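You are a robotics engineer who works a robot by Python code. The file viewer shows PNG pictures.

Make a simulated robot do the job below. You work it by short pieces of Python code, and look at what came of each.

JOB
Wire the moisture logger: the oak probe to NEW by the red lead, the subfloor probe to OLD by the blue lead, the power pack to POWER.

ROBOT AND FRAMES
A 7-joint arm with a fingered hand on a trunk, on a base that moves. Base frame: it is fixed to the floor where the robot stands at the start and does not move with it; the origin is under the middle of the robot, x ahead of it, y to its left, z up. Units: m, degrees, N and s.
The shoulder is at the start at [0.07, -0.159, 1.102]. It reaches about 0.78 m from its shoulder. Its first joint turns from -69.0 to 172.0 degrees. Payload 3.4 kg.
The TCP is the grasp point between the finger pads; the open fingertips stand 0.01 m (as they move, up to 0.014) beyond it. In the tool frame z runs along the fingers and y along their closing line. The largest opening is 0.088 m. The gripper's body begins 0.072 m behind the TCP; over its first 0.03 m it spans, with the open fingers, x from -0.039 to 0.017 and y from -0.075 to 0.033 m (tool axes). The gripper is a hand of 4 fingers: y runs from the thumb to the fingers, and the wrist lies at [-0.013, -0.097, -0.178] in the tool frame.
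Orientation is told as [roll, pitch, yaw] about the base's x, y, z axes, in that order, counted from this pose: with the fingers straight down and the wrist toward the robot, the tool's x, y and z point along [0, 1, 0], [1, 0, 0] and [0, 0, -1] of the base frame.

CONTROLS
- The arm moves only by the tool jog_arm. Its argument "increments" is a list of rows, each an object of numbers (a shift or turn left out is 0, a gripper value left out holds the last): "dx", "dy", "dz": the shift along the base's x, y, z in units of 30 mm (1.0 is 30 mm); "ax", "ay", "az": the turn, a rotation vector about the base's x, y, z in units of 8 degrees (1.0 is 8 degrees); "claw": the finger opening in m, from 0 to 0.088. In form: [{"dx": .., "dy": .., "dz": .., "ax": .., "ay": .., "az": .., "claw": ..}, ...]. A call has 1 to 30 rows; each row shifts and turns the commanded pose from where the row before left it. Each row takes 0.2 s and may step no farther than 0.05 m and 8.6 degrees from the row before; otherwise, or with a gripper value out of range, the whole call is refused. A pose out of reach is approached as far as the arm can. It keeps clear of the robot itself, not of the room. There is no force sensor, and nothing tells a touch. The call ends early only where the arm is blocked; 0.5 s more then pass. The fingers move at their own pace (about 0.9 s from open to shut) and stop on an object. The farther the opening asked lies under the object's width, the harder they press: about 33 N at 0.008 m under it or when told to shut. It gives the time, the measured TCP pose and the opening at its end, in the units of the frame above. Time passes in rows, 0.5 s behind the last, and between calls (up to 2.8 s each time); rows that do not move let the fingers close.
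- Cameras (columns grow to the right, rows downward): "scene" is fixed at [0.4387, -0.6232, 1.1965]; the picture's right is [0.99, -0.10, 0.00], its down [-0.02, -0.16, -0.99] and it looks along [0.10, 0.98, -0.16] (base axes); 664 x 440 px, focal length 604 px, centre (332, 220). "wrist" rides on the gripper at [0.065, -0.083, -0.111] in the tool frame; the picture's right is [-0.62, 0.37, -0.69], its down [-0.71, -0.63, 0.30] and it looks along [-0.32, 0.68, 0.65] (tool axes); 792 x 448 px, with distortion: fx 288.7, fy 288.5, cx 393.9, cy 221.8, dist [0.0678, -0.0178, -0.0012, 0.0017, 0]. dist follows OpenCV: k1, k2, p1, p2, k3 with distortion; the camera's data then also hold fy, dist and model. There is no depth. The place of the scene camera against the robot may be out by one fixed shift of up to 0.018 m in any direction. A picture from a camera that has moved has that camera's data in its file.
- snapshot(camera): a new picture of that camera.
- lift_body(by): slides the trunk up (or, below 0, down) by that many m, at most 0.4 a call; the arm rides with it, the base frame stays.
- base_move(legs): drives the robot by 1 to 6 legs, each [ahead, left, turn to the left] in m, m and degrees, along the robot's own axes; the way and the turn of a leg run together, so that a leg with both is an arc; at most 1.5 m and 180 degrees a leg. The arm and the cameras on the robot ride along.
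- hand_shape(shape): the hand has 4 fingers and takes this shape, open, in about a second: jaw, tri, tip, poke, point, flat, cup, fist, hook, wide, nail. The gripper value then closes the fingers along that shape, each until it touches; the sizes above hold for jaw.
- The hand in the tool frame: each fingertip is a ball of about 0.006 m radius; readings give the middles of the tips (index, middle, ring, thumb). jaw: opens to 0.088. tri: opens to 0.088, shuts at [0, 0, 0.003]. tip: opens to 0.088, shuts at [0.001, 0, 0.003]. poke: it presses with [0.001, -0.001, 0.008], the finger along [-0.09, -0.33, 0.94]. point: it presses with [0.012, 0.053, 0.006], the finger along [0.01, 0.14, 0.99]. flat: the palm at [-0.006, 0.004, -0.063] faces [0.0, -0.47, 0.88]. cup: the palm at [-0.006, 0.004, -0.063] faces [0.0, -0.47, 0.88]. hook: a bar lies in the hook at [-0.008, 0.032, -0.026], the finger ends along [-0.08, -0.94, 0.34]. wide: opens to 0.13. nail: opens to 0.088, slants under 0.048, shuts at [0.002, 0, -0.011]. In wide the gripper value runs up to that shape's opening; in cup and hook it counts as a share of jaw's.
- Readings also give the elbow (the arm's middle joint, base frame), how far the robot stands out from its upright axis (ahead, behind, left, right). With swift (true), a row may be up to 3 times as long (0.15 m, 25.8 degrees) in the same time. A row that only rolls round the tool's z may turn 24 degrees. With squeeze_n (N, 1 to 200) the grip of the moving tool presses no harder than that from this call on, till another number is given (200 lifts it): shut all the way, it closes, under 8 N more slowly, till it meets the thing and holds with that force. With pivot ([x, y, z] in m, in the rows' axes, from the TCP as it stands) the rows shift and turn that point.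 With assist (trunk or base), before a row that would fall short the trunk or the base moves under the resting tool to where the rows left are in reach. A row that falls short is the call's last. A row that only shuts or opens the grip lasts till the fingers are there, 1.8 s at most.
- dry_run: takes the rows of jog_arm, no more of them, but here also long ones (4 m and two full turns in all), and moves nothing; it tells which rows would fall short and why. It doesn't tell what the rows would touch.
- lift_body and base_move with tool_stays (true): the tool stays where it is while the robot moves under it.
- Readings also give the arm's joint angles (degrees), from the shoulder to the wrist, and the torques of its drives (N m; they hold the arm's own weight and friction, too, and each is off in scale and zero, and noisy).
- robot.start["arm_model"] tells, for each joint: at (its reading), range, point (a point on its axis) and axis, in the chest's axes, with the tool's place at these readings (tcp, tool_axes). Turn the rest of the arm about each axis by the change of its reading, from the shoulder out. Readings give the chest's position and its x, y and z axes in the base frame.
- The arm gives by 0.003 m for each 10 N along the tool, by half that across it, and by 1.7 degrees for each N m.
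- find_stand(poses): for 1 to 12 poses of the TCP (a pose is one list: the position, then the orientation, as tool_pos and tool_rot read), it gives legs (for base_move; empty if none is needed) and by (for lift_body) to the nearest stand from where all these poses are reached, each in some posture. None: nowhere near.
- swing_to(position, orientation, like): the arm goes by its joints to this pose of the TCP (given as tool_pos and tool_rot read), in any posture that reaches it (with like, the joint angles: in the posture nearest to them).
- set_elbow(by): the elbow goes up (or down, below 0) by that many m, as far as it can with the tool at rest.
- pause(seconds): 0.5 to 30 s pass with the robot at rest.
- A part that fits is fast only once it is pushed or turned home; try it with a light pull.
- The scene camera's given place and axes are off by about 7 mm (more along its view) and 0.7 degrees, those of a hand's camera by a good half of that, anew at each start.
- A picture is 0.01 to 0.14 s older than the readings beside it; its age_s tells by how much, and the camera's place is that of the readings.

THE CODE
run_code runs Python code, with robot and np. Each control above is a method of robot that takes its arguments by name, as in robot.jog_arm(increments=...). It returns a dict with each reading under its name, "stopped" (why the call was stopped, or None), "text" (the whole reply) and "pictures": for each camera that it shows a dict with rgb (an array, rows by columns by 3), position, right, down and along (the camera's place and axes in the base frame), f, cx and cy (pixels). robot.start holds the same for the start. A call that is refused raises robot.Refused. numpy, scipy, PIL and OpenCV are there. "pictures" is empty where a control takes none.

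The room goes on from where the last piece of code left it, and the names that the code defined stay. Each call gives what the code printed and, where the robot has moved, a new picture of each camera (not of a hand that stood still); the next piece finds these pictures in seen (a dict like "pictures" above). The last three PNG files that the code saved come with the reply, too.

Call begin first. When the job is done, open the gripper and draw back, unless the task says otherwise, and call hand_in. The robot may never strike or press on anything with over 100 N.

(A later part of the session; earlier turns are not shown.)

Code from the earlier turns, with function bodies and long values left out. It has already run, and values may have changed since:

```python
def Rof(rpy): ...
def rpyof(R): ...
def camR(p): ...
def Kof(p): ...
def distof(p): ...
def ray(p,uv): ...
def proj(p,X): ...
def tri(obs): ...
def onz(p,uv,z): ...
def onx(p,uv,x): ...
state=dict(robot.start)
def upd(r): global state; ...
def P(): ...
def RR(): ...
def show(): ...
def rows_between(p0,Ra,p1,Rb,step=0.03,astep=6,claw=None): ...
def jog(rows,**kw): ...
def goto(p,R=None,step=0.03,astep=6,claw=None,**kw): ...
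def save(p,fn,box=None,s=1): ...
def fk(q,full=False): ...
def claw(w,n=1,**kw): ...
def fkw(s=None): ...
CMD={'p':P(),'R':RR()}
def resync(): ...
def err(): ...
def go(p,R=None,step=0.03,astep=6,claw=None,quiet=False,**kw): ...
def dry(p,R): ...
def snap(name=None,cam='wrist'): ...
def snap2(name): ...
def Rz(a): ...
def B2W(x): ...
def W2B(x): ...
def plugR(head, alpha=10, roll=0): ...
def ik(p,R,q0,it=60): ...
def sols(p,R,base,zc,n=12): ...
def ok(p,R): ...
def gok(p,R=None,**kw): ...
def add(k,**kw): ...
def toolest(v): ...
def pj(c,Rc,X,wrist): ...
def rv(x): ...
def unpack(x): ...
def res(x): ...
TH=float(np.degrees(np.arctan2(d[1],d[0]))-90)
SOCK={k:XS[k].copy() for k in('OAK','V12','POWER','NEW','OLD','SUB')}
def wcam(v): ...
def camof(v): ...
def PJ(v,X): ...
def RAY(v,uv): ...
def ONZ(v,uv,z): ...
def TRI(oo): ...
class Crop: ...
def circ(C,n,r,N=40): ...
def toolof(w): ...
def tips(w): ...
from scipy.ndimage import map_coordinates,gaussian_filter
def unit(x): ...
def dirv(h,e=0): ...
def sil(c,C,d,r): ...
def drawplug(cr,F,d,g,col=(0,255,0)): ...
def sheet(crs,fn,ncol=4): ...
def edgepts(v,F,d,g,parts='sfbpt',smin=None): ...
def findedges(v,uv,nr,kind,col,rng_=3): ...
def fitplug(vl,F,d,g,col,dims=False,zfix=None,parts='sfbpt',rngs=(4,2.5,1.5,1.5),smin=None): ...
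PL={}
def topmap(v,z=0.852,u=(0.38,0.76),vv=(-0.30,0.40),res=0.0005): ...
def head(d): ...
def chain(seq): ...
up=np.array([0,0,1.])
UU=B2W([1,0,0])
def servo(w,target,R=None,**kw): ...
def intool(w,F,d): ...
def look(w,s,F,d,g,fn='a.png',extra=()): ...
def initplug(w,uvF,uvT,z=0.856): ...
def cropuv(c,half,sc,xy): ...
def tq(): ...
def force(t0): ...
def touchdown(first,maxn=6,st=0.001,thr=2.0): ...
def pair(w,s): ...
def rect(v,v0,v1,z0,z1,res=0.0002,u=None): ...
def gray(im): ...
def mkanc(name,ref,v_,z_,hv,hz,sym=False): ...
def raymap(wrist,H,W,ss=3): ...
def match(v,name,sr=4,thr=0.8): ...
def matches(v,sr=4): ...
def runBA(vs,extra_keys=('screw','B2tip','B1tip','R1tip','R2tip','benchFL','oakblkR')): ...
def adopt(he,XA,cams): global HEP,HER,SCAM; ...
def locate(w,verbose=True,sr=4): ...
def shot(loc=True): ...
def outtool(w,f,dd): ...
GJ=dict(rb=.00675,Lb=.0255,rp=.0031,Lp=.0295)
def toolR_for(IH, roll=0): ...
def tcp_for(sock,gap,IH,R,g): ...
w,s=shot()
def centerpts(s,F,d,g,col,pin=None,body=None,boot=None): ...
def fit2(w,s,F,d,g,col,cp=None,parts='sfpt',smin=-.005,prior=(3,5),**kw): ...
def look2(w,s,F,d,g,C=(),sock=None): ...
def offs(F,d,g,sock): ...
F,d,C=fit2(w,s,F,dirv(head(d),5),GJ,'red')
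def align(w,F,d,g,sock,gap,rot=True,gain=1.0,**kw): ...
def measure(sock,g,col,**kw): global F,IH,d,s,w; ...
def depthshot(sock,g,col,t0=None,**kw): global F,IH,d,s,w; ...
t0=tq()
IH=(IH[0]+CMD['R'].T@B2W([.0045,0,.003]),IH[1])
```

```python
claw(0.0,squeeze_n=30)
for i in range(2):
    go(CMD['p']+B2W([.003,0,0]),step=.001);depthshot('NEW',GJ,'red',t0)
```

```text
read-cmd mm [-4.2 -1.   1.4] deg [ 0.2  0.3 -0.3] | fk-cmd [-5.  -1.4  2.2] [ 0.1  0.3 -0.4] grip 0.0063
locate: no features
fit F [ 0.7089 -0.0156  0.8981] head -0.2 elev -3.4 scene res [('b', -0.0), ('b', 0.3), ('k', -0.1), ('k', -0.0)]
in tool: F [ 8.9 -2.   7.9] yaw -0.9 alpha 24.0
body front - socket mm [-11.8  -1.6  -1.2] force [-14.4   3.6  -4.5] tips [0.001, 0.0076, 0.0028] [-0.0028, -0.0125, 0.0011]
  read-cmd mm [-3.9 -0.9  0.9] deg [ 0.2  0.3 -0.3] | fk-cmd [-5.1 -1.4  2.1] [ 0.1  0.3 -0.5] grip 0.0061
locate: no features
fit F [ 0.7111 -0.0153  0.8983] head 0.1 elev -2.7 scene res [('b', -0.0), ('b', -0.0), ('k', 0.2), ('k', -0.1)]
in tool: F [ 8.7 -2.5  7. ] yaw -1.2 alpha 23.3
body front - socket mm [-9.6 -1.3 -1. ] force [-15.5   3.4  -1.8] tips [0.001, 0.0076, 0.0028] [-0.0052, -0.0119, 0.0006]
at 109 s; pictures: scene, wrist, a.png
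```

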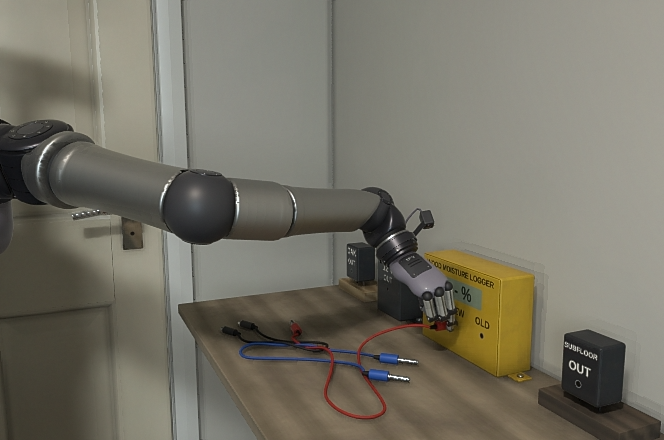

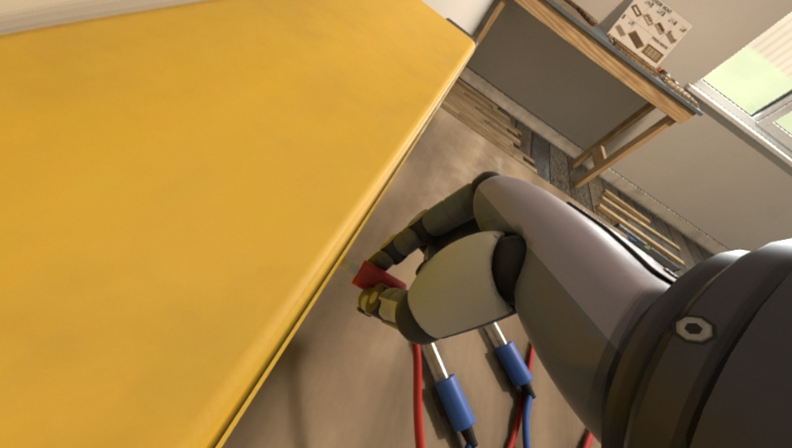

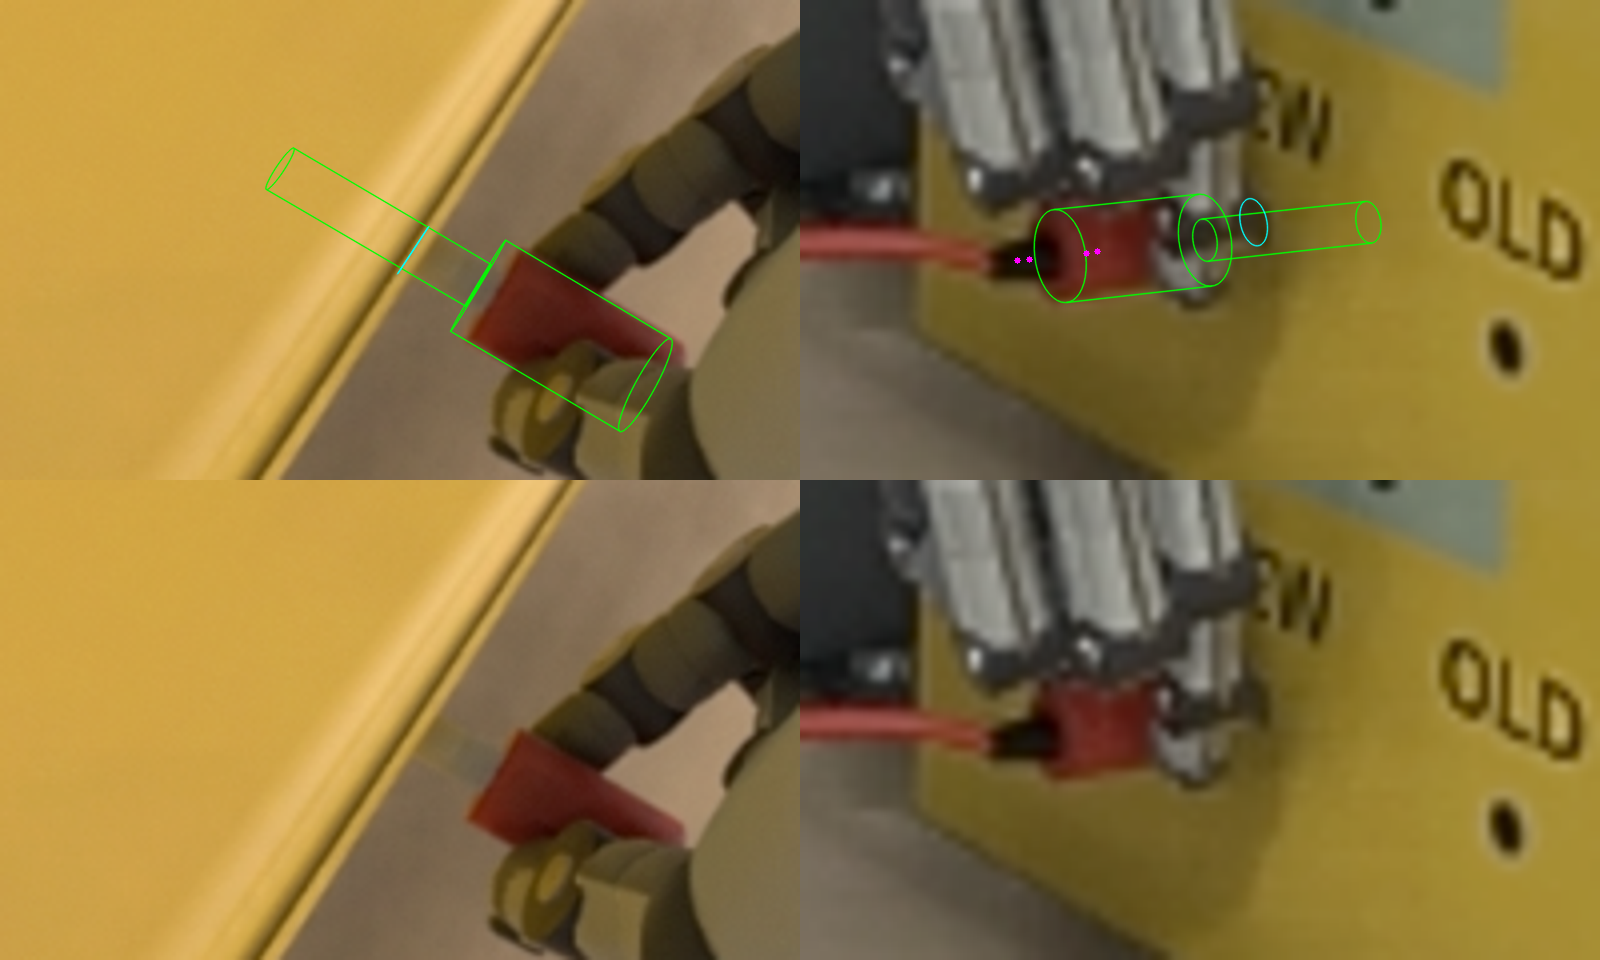

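```python
go(CMD['p']+B2W([-.008,0,0]),step=.003);claw(0.024);print(W2B(force(t0)))
Rp=plugR(TH,45);pp=SOCK['NEW']+B2W([-.05,0,.03])
chain([(CMD['p']+.03*up-.01*UU,CMD['R']),(pp,Rp),(SOCK['NEW']+B2W([-.025,0,0]),Rp)])
gok(CMD['p']+.028*up-.012*UU,step=.008);gok(pp,Rp,step=.01,astep=4);show()
def seated(sock,g,col,gap0):
    global w,s,F,d
    w,s=shot();F,d,_=fitplug([w],SOCK[sock]-gap0*UU,UU,g,col,parts='sfb',zfix=SOCK[sock][2],rngs=(6,4,2,1.5));print('gap mm',(W2B(F-SOCK[sock])*1e3).round(1));look2(w,s,F,d,g,(),sock)
seated('NEW',GJ,'red',.012)
```

```text
read-cmd mm [2.  0.5 0.1] deg [ 0.5 -0.  -0.3] | fk-cmd [-0.1  0.2  2.8] [ 0.4 -0.1 -0.3] grip 0.0061
[-0.3624  0.3031  1.0419]
[1, 3, 4] every row is in reach

  read-cmd mm [ 1.8 -0.7  0.9] deg [ 0.4 -0.  -0. ] | fk-cmd [ 0.5 -0.7  3.4] [ 0.4 -0.1 -0.2] grip 0.0255
  read-cmd mm [ 0.6 -1.1  2.4] deg [ 0.  -0.  -0.2] | fk-cmd [-0.3 -0.3  3.3] [-0.  -0.1 -0.1] grip 0.0254
t 114.2 pos [0.6407, 0.1996, 0.9318] rot [45.0, 0.0, -71.6] grip 0.0254 q [113.3, 131.3, 65.4, 106.0, 18.1, 79.5, -35.8] base [-0.0689, 0.2395, 72.1] chest [-0.0682, 0.2348, 1.1439] elbow [0.2753, 0.0443, 1.0687]
locate n=10 shift [ 0.5  0.7 -0.6] rms px 0.05 sd [0.05 0.03 0.06]
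plug F [ 0.7093 -0.0144  0.8994] head(bench) 0.4 elev -0.0 dims  med res 0.04
gap mm [-11.4  -0.4  -0. ]
at 114 s; pictures: scene, wrist, a.png
```

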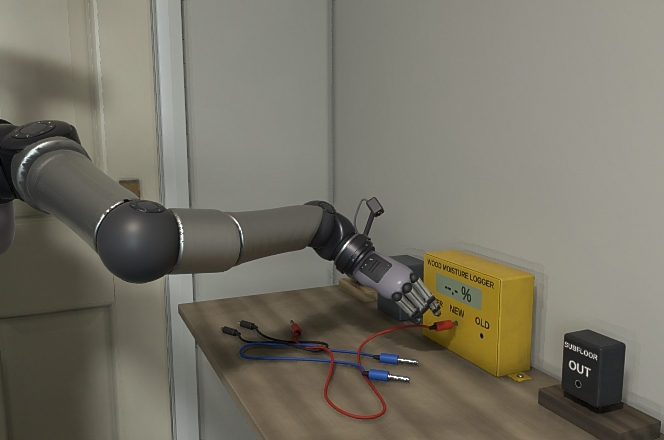

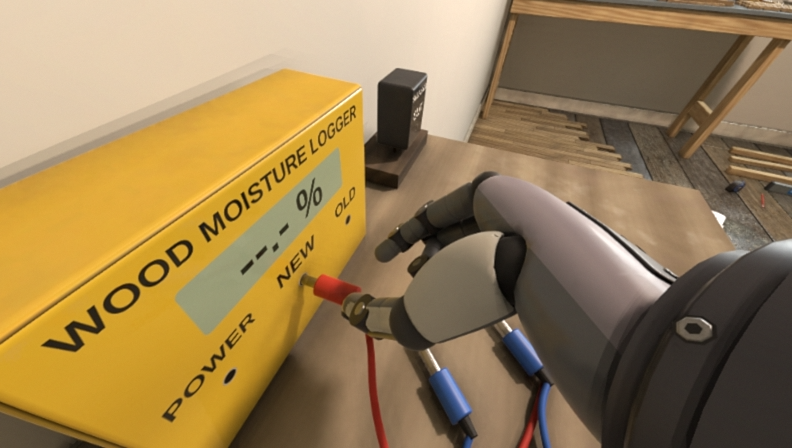

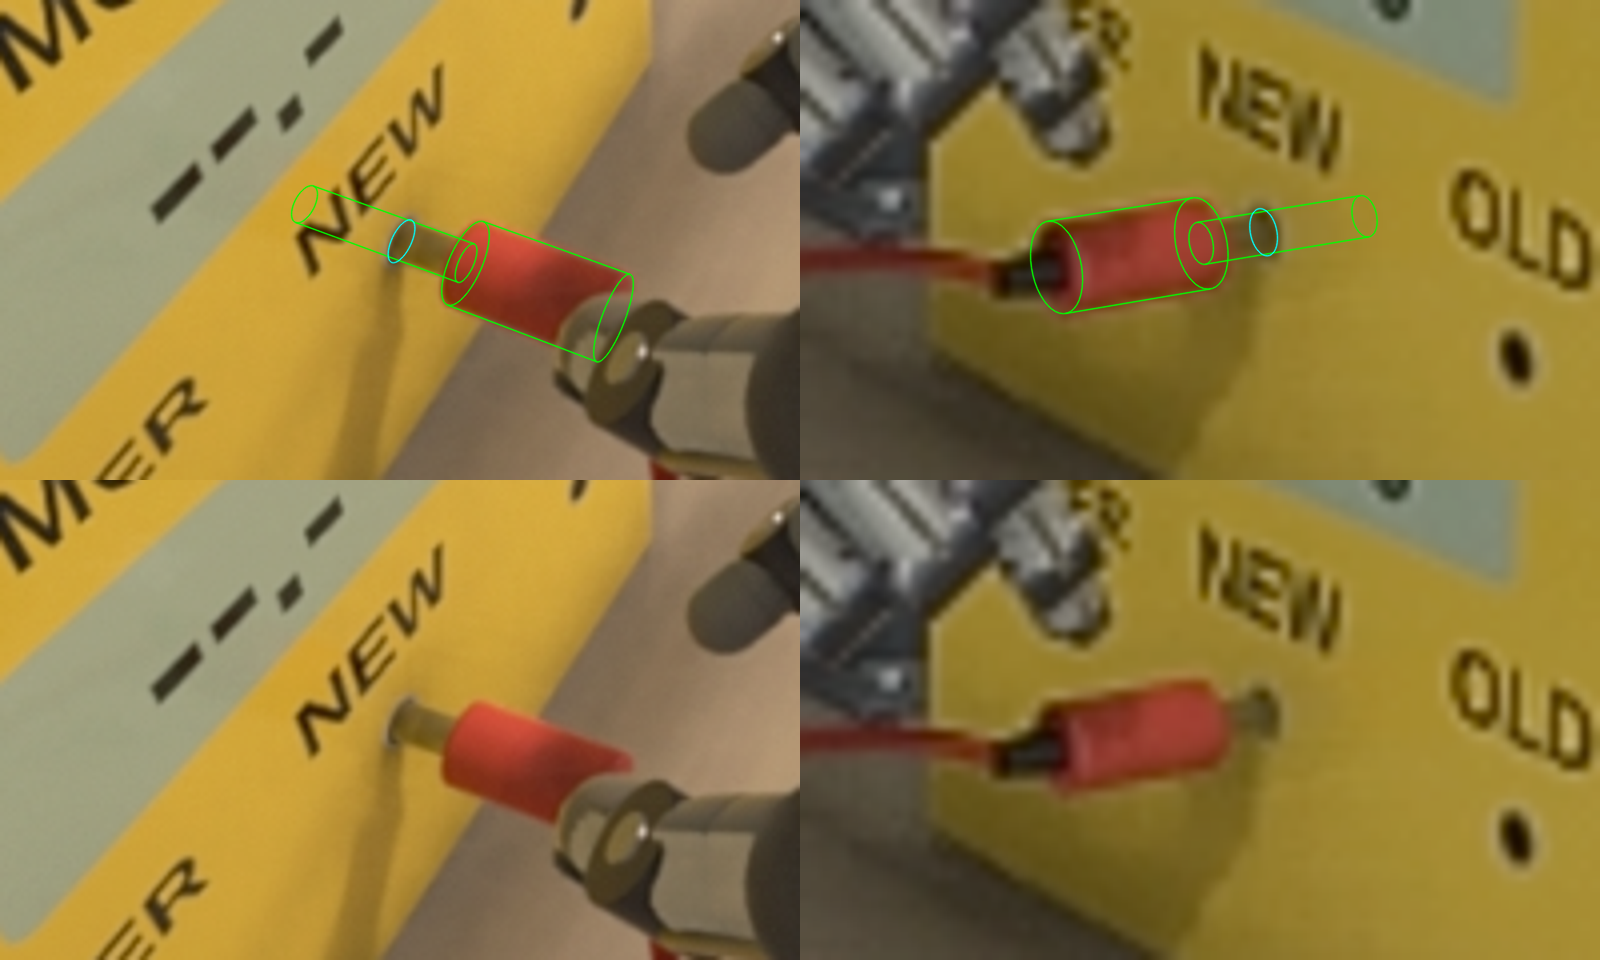

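```python
def behind(sock,gap,g,R,back=.007):
    C=SOCK[sock]-(gap+g['Lb']+back)*UU
    return C-R@np.array([0.0003,-0.002,0.0042])
T=behind('NEW',.0114,GJ,Rp);servo(w,T+.012*up,Rp,step=.006);w,s=shot();servo(w,T,Rp,step=.003);w,s=shot();print(W2B(toolof(w)[0]-T)*1e3);t0=tq()
claw(0.0,squeeze_n=15);w,s=shot();print(state['fingertips'],W2B(force(t0)))
look2(w,s,F,d,GJ,(),'NEW')
for t in tips(w)[[0,3]]: print(W2B(t-F)*1e3)
```

```text
read-cmd mm [0.9 0.8 2. ] deg [0.1 0.1 0.1] | fk-cmd [-0.7 -1.8  2.7] [0.1 0.  0.1] grip 0.0254
locate n=10 shift [ 0.5 -0.2  0.1] rms px 0.06 sd [0.04 0.03 0.06]
  read-cmd mm [ 2.2 -0.5  0.9] deg [ 0.2  0.1 -0. ] | fk-cmd [-0.4 -0.5  2.9] [0.3 0.1 0. ] grip 0.0255
locate n=10 shift [-0.2  0.2 -0.5] rms px 0.07 sd [0.04 0.03 0.06]
[ 0.2373  0.1392 -0.4297]
locate n=10 shift [ 0.1  0.2 -0. ] rms px 0.09 sd [0.04 0.03 0.06]
[[0.0002, 0.005, 0.0043], [-0.0073, -0.0028, -0.043], [-0.0219, -0.0055, -0.0494], [-0.0009, -0.0085, 0.0038]] [ 0.1671 -0.1326 -0.4545]
[-33.1148  -7.3106  -0.944 ]
[-34.1846   6.196   -1.3155]
at 118 s; pictures: scene, wrist, a.png
```

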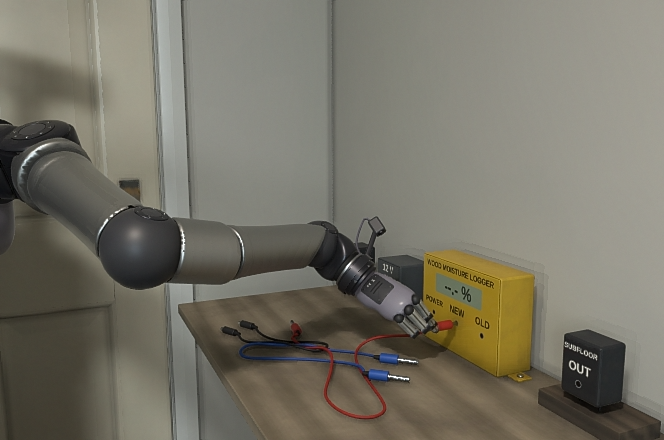

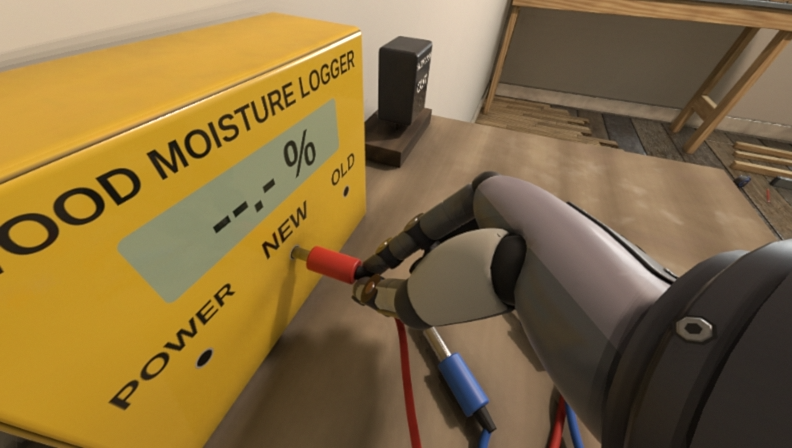

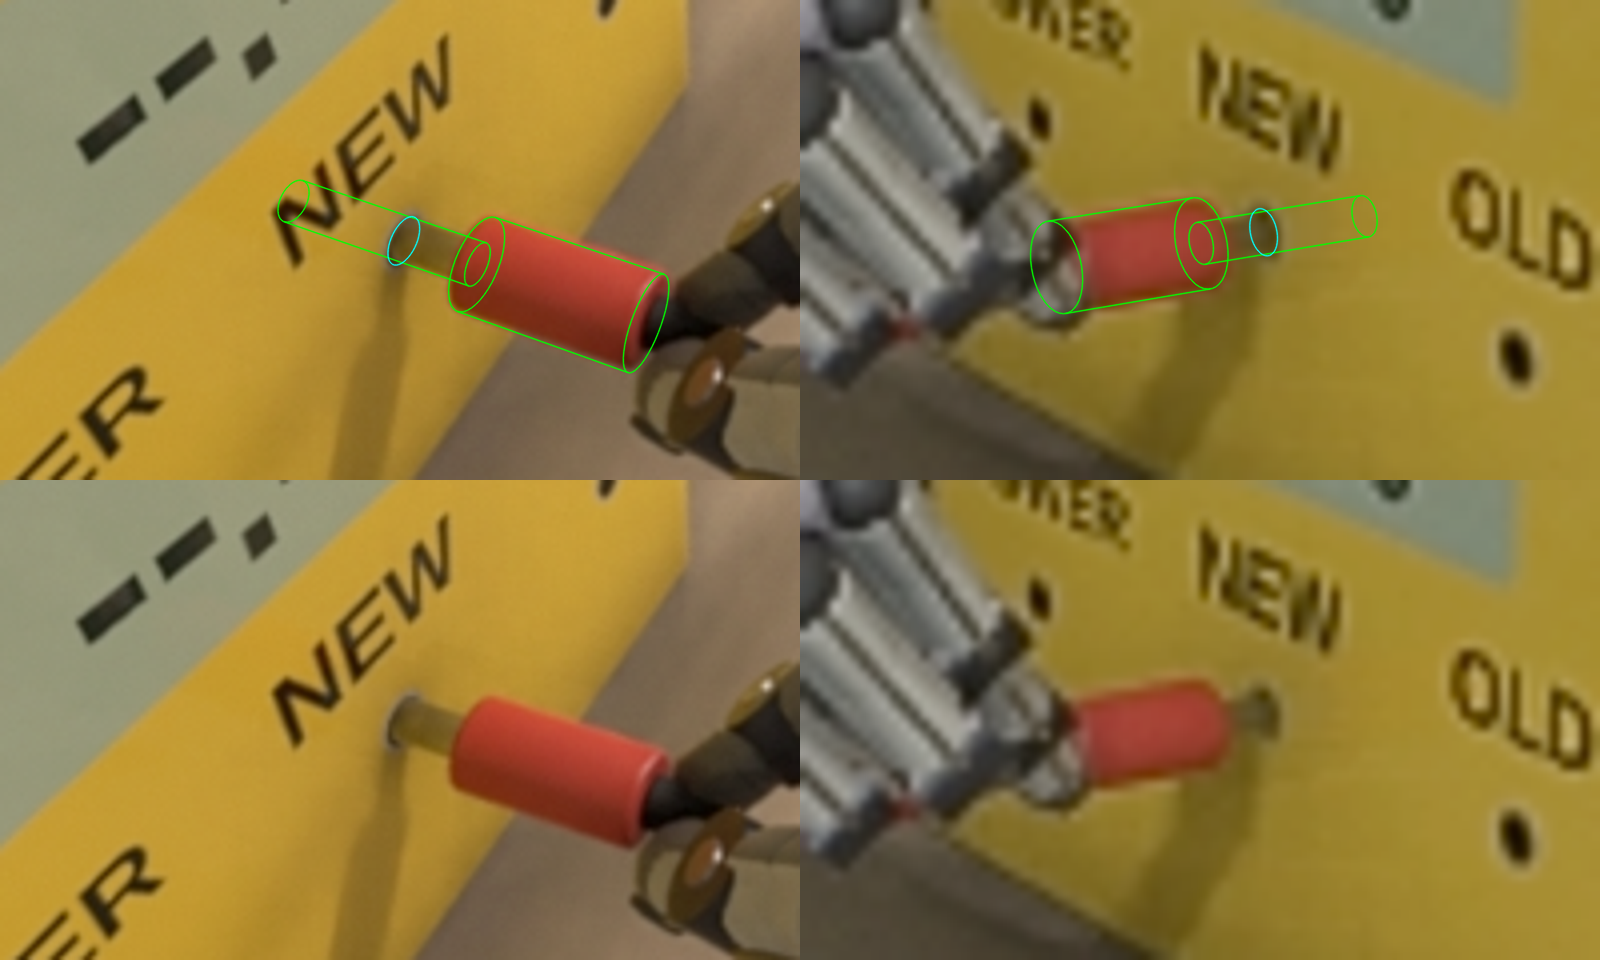

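```python
def gapof(w,sock,g,col,gap0):
    best=[]
    for gp in np.arange(-.002,.025,.00025):
        F_=SOCK[sock]-gp*UU;c=camof(w)[0];a,b,ww,n=sil(c,F_,UU,g['rb'])
        Pp=np.array([F_+g['rb']*(np.sin(t)*n+np.cos(t)*ww) for t in np.radians(np.linspace(-65,65,13))])
        def val(X):
            q=PJ(w,X)-.5;pr=np.stack([map_coordinates(w['rgb'][...,k].astype(float),[q[:,1],q[:,0]],order=1) for k in range(3)],1)
            return {'red':-pr[:,1]/(pr[:,0]+10)*100,'blue':pr[:,2]/(pr[:,0]+pr[:,2]+10)*200,'black':-pr.mean(1)}[col]
        best.append((np.mean(val(Pp-.0005*UU)-val(Pp+.0005*UU)),gp))
    return max(best)[1]
def push(sock,g,col,steps,fmax=25,dz=0,dv=0):
    global w,s,F,d
    for st in steps:
        go(CMD['p']+B2W([st,dv,dz]),step=.001,quiet=True);w,s=shot(False);locate(w,False);f=W2B(force(t0));gp=gapof(w,sock,g,col,0)
        print('gap %.1f'%(gp*1e3),'force',f.round(1),'tcp',(W2B(toolof(w)[0]-SOCK[sock])*1e3).round(1),'tips',state['fingertips'][0],state['fingertips'][3])
        if -f[0]>fmax: break
    F=SOCK[sock]-gp*UU;d=UU;look2(w,s,F,d,g,(),sock)
print(gapof(w,'NEW',GJ,'red',0))
push('NEW',GJ,'red',[.003]*5)
```

```text
0.0115
gap 11.5 force [-5.1 -0.5 -0.4] tcp [-46.7  -2.4   2.4] tips [0.0002, 0.005, 0.0043] [-0.0008, -0.0082, 0.0028]
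gap 10.8 force [-7.9 -1.7 -1.9] tcp [-45.1  -2.3   2.9] tips [0.0002, 0.005, 0.0043] [-0.0034, -0.008, 0.0027]
gap 10.2 force [-11.   -0.2  -1.1] tcp [-43.9  -2.6   3.2] tips [0.0002, 0.005, 0.0043] [-0.0034, -0.008, 0.0027]
gap 10.0 force [-14.1   0.3  -0.9] tcp [-42.   -2.9   2.9] tips [0.0002, 0.005, 0.0043] [-0.0054, -0.0082, 0.002]
gap 4.0 force [-10.6  -0.2  -0.6] tcp [-36.6  -2.8   3.3] tips [0.0002, 0.005, 0.0043] [-0.0054, -0.0082, 0.002]
at 125 s; pictures: scene, wrist, a.png
```

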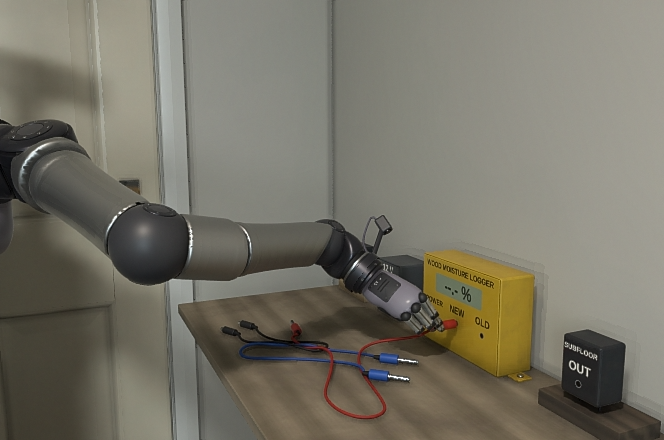

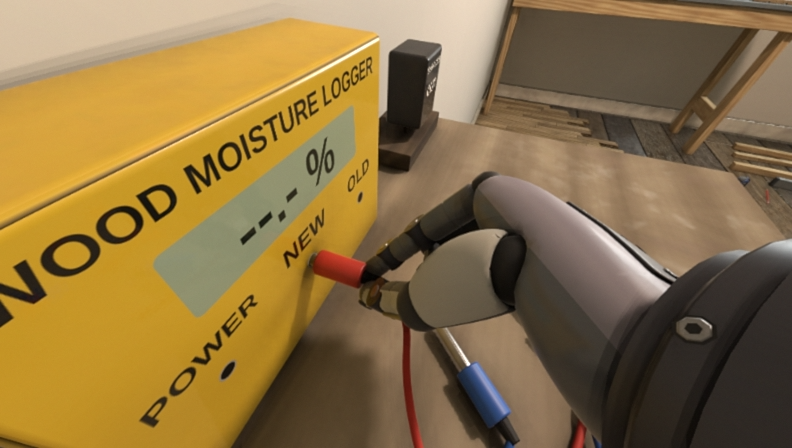

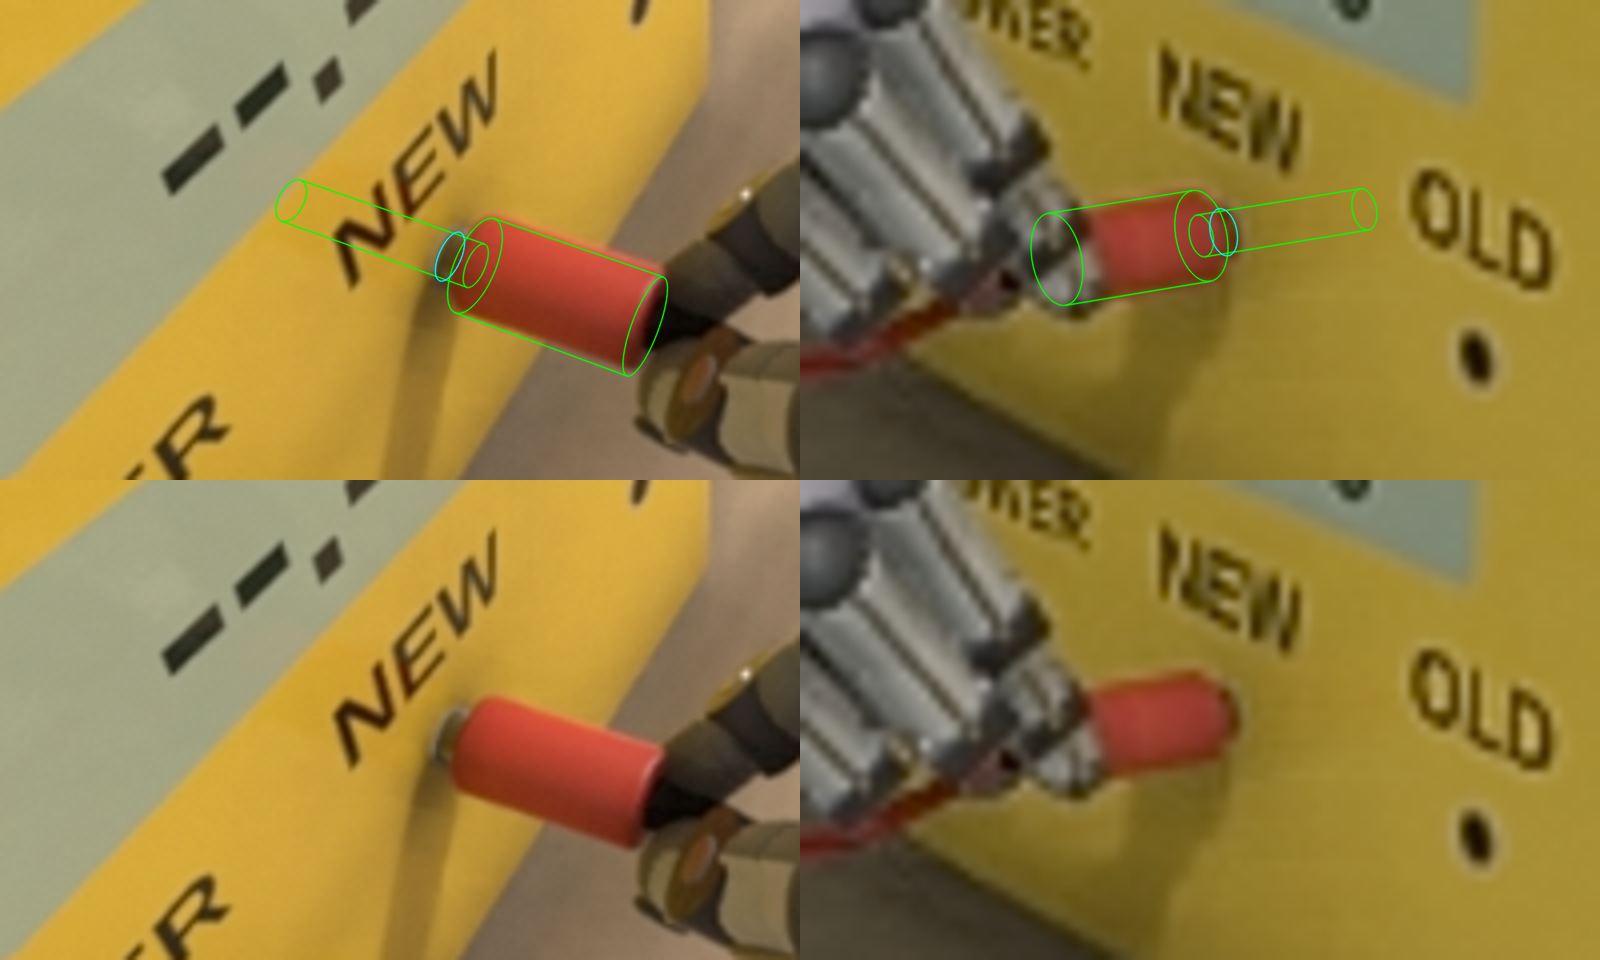

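```python
push('NEW',GJ,'red',[.0025]*4,fmax=24,dz=-.0002,dv=.0002)
```

```text
gap 1.7 force [-12.2   0.4  -0.3] tcp [-34.5  -3.    3.5] tips [0.0002, 0.005, 0.0043] [-0.0054, -0.0082, 0.002]
gap 0.7 force [-11.9  -0.2   0.6] tcp [-32.8  -3.2   2.9] tips [0.0002, 0.005, 0.0043] [-0.0054, -0.0082, 0.002]
gap 0.3 force [-14.9   0.4   1.5] tcp [-31.8  -3.3   2.4] tips [0.0002, 0.005, 0.0043] [-0.0054, -0.0082, 0.002]
gap 0.3 force [-18.9   0.8  -0. ] tcp [-31.2  -3.3   2.6] tips [0.0003, 0.0035, 0.0035] [-0.0054, -0.0082, 0.002]
at 129 s; pictures: scene, wrist, a.png
```

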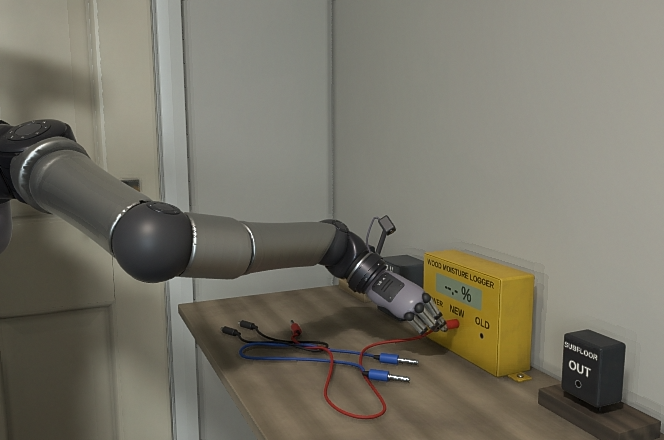

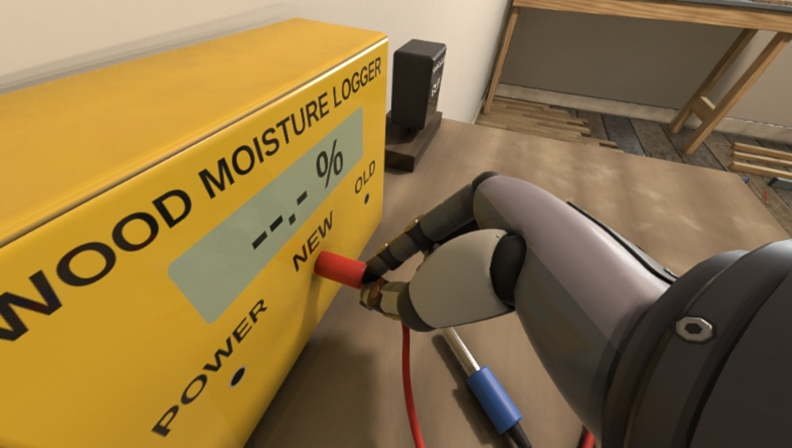

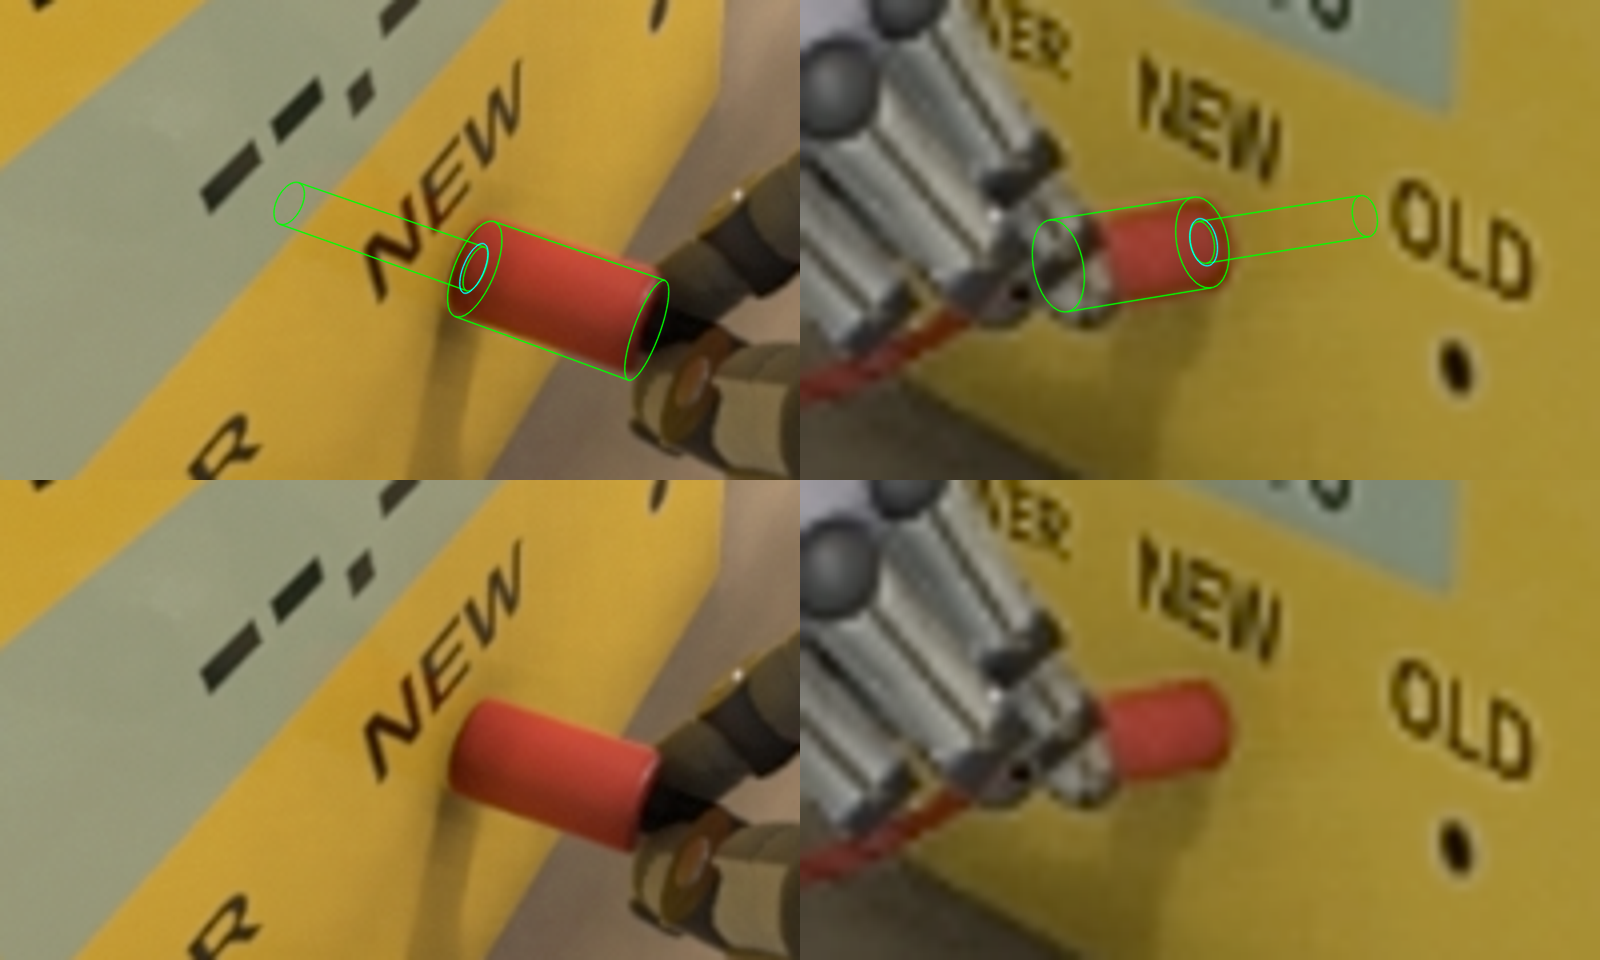

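```python
push('NEW',GJ,'red',[-.008,-.003,-.002])
claw(0.024);gok(CMD['p']+.035*up-.012*UU,step=.008);w,s=shot();print('gap',gapof(w,'NEW',GJ,'red',0));look2(w,s,SOCK['NEW'],UU,GJ,(),'NEW')
F,d=PL['R1n']
gok(B2W([.58,.10,.97]),plugR(head(d)-20,25),step=.02);w,s=shot();show();save(topmap(w,u=(.40,.76),vv=(-.15,.35),res=.0004),'b.png')
```

```text
gap 0.3 force [-6.  -2.  -2.1] tcp [-32.3  -2.8   1.9] tips [0.0003, 0.0035, 0.0035] [-0.0045, -0.0081, 0.0019]
gap 0.0 force [-1.  -2.7 -1.9] tcp [-33.1  -2.4   1.7] tips [0.0007, 0.0051, 0.0038] [-0.0028, -0.0074, 0.0021]
gap -0.2 force [ 1.9 -2.9 -2.4] tcp [-33.6  -1.9   2.1] tips [0.0011, 0.0038, 0.0037] [-0.0028, -0.0074, 0.0021]
  read-cmd mm [ 2.5 -0.   0.2] deg [ 0.2  0.2 -0. ] | fk-cmd [ 1.8 -0.7  3.2] [ 0.3  0.1 -0.1] grip 0.0249
locate n=10 shift [ 0.1 -0.  -0.2] rms px 0.07 sd [0.05 0.03 0.06]
gap -0.00025
  read-cmd mm [0.6 0.6 1.2] deg [-0.   0.  -0.2] | fk-cmd [-0.8 -0.9  2.3] [-0.1 -0.1 -0.2] grip 0.0249
locate n=7 shift [0.4 0.1 0.2] rms px 0.05 sd [0.12 0.14 0.15]
t 137.8 pos [0.5184, 0.2804, 0.9712] rot [25.0, 0.0, -9.8] grip 0.0249 q [89.1, 145.5, 88.9, 126.9, 60.8, 53.6, -98.3] base [-0.0689, 0.2395, 72.1] chest [-0.0689, 0.2351, 1.1341] elbow [0.2124, -0.0025, 1.1364]
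at 138 s; pictures: scene, wrist, a.png, b.png
```

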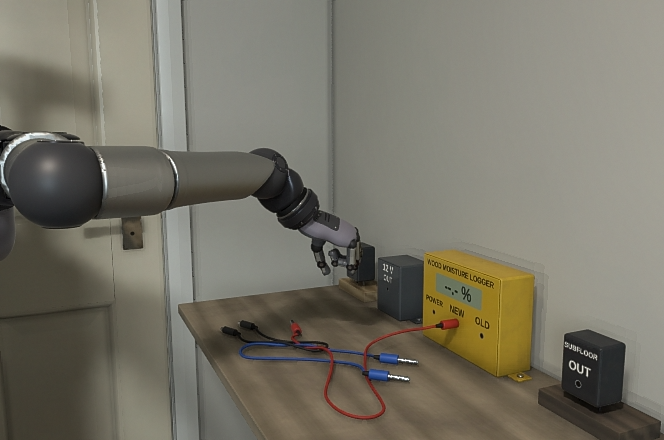

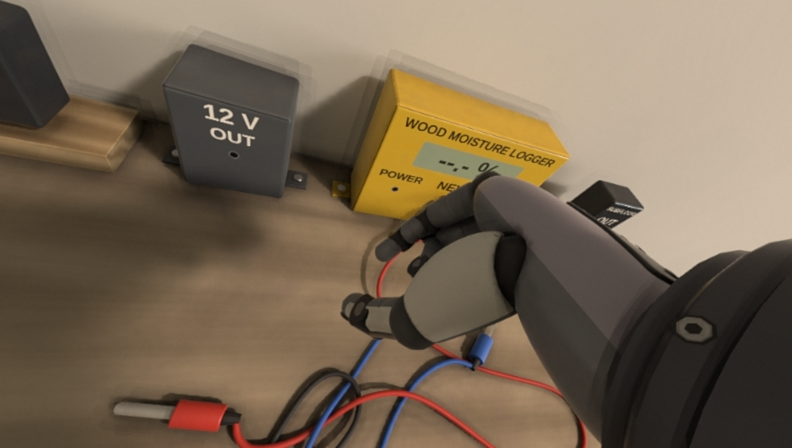

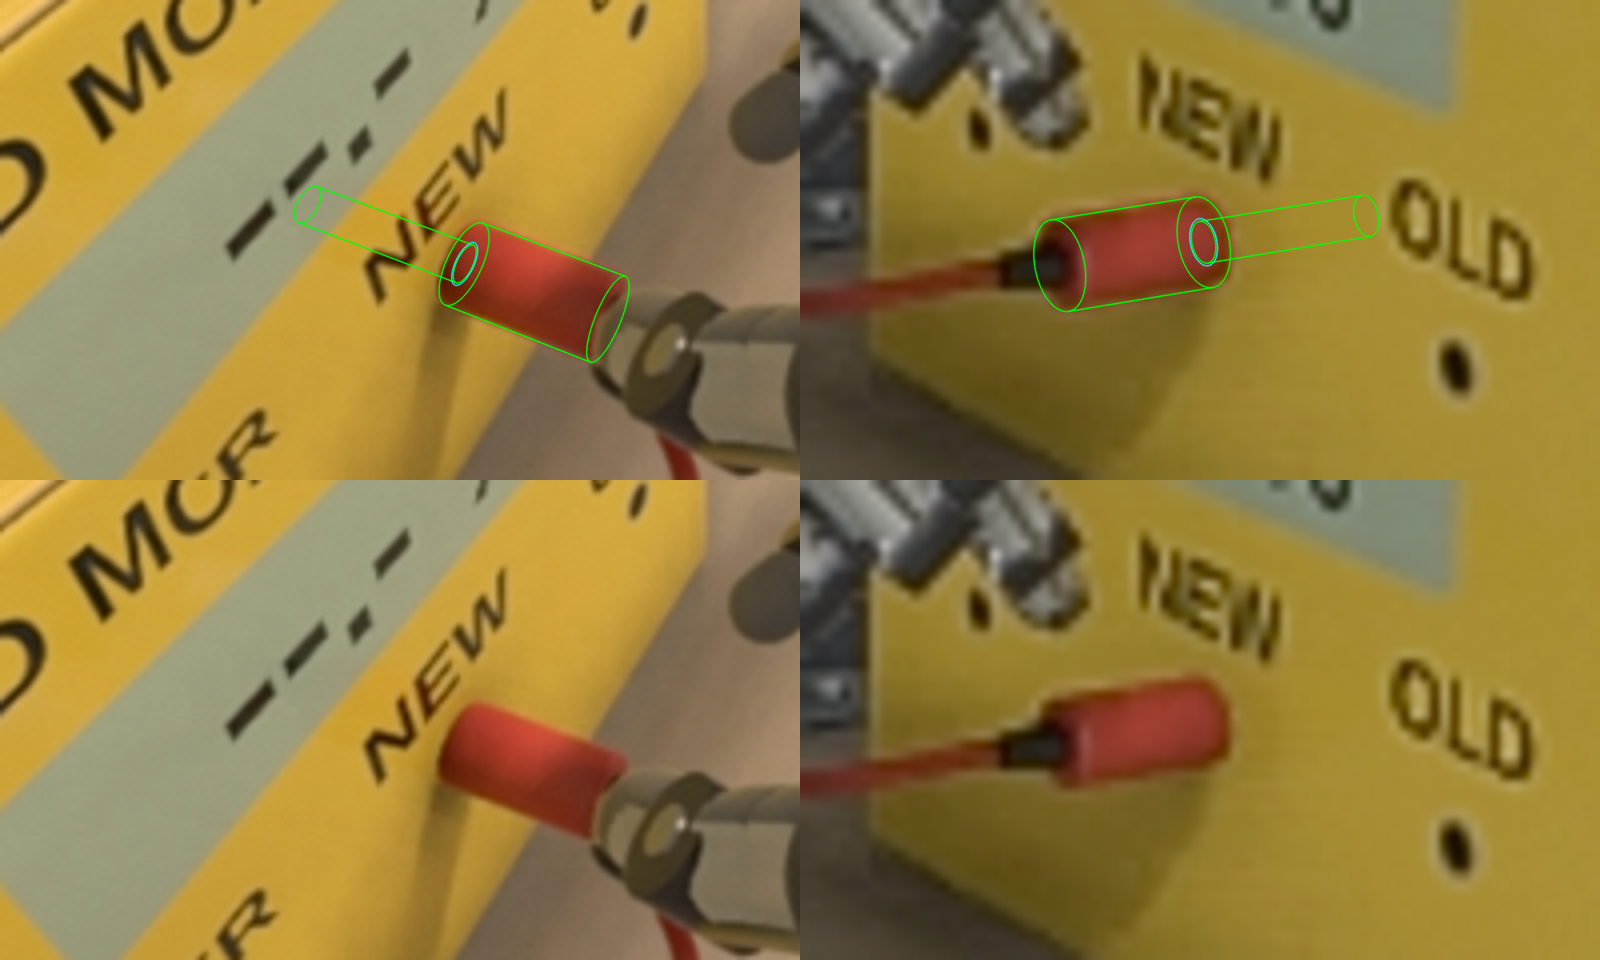

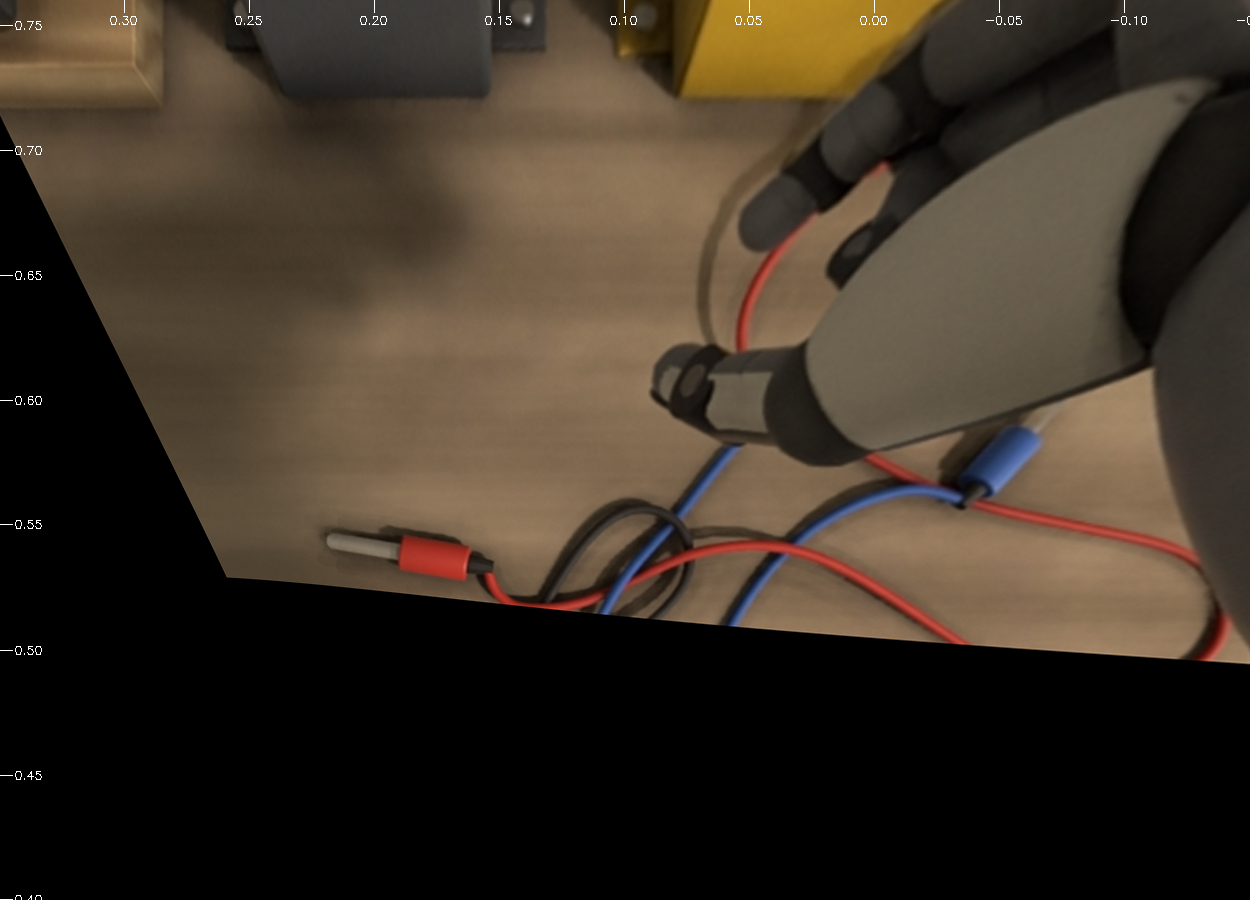

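```python
F,d=PL['R1n'];F,d,_=fitplug([w],F,d,GJ,'red',zfix=.856)
Rg=plugR(head(d),25);G=F-.013*d;G[2]=.885
chain([(G+.04*up,Rg),(G-.025*up,Rg),(G+.03*up,Rg),(SOCK['OAK']+B2W([-.08,0,.004]),plugR(TH,22)),(SOCK['OAK']+B2W([-.02,0,.004]),plugR(TH,22))])
gok(G+.03*up,Rg,step=.02);w,s=shot();show();save(topmap(w,u=(.40,.70),vv=(-.1,.30),res=.0003),'b.png')
F,d,_=fitplug([w],F,d,GJ,'red',zfix=.856,parts='sfpt',smin=-.012);intool(w,F,d);look(w,s,F,d,GJ)
```

```text
plug F [0.5386 0.1883 0.856 ] head(bench) 80.2 elev -0.0 dims  med res 0.04
[2, 3, 4, 10, 11] every row is in reach

  read-cmd mm [3.1 0.4 0.2] deg [ 0.2 -0.2 -0.2] | fk-cmd [ 2.3 -0.7  2.9] [ 0.1 -0.2 -0.3] grip 0.0249
locate n=12 shift [-0.1  0.6 -0.1] rms px 0.03 sd [0.1  0.12 0.16]
t 139.5 pos [0.4555, 0.3378, 0.9152] rot [25.2, -0.2, 8.6] grip 0.0249 q [90.2, 144.2, 74.8, 133.8, 53.1, 41.3, -103.5] base [-0.0689, 0.2395, 72.1] chest [-0.0683, 0.2351, 1.1408] elbow [0.2157, -0.0029, 1.1338]
plug F [0.5389 0.1884 0.856 ] head(bench) 79.5 elev 0.0 dims  med res 0.26
in tool: F [-13.5  -2.7  60.3] yaw 0.4 alpha 25.1
at 139 s; pictures: scene, wrist, b.png, a.png, raw.png
```

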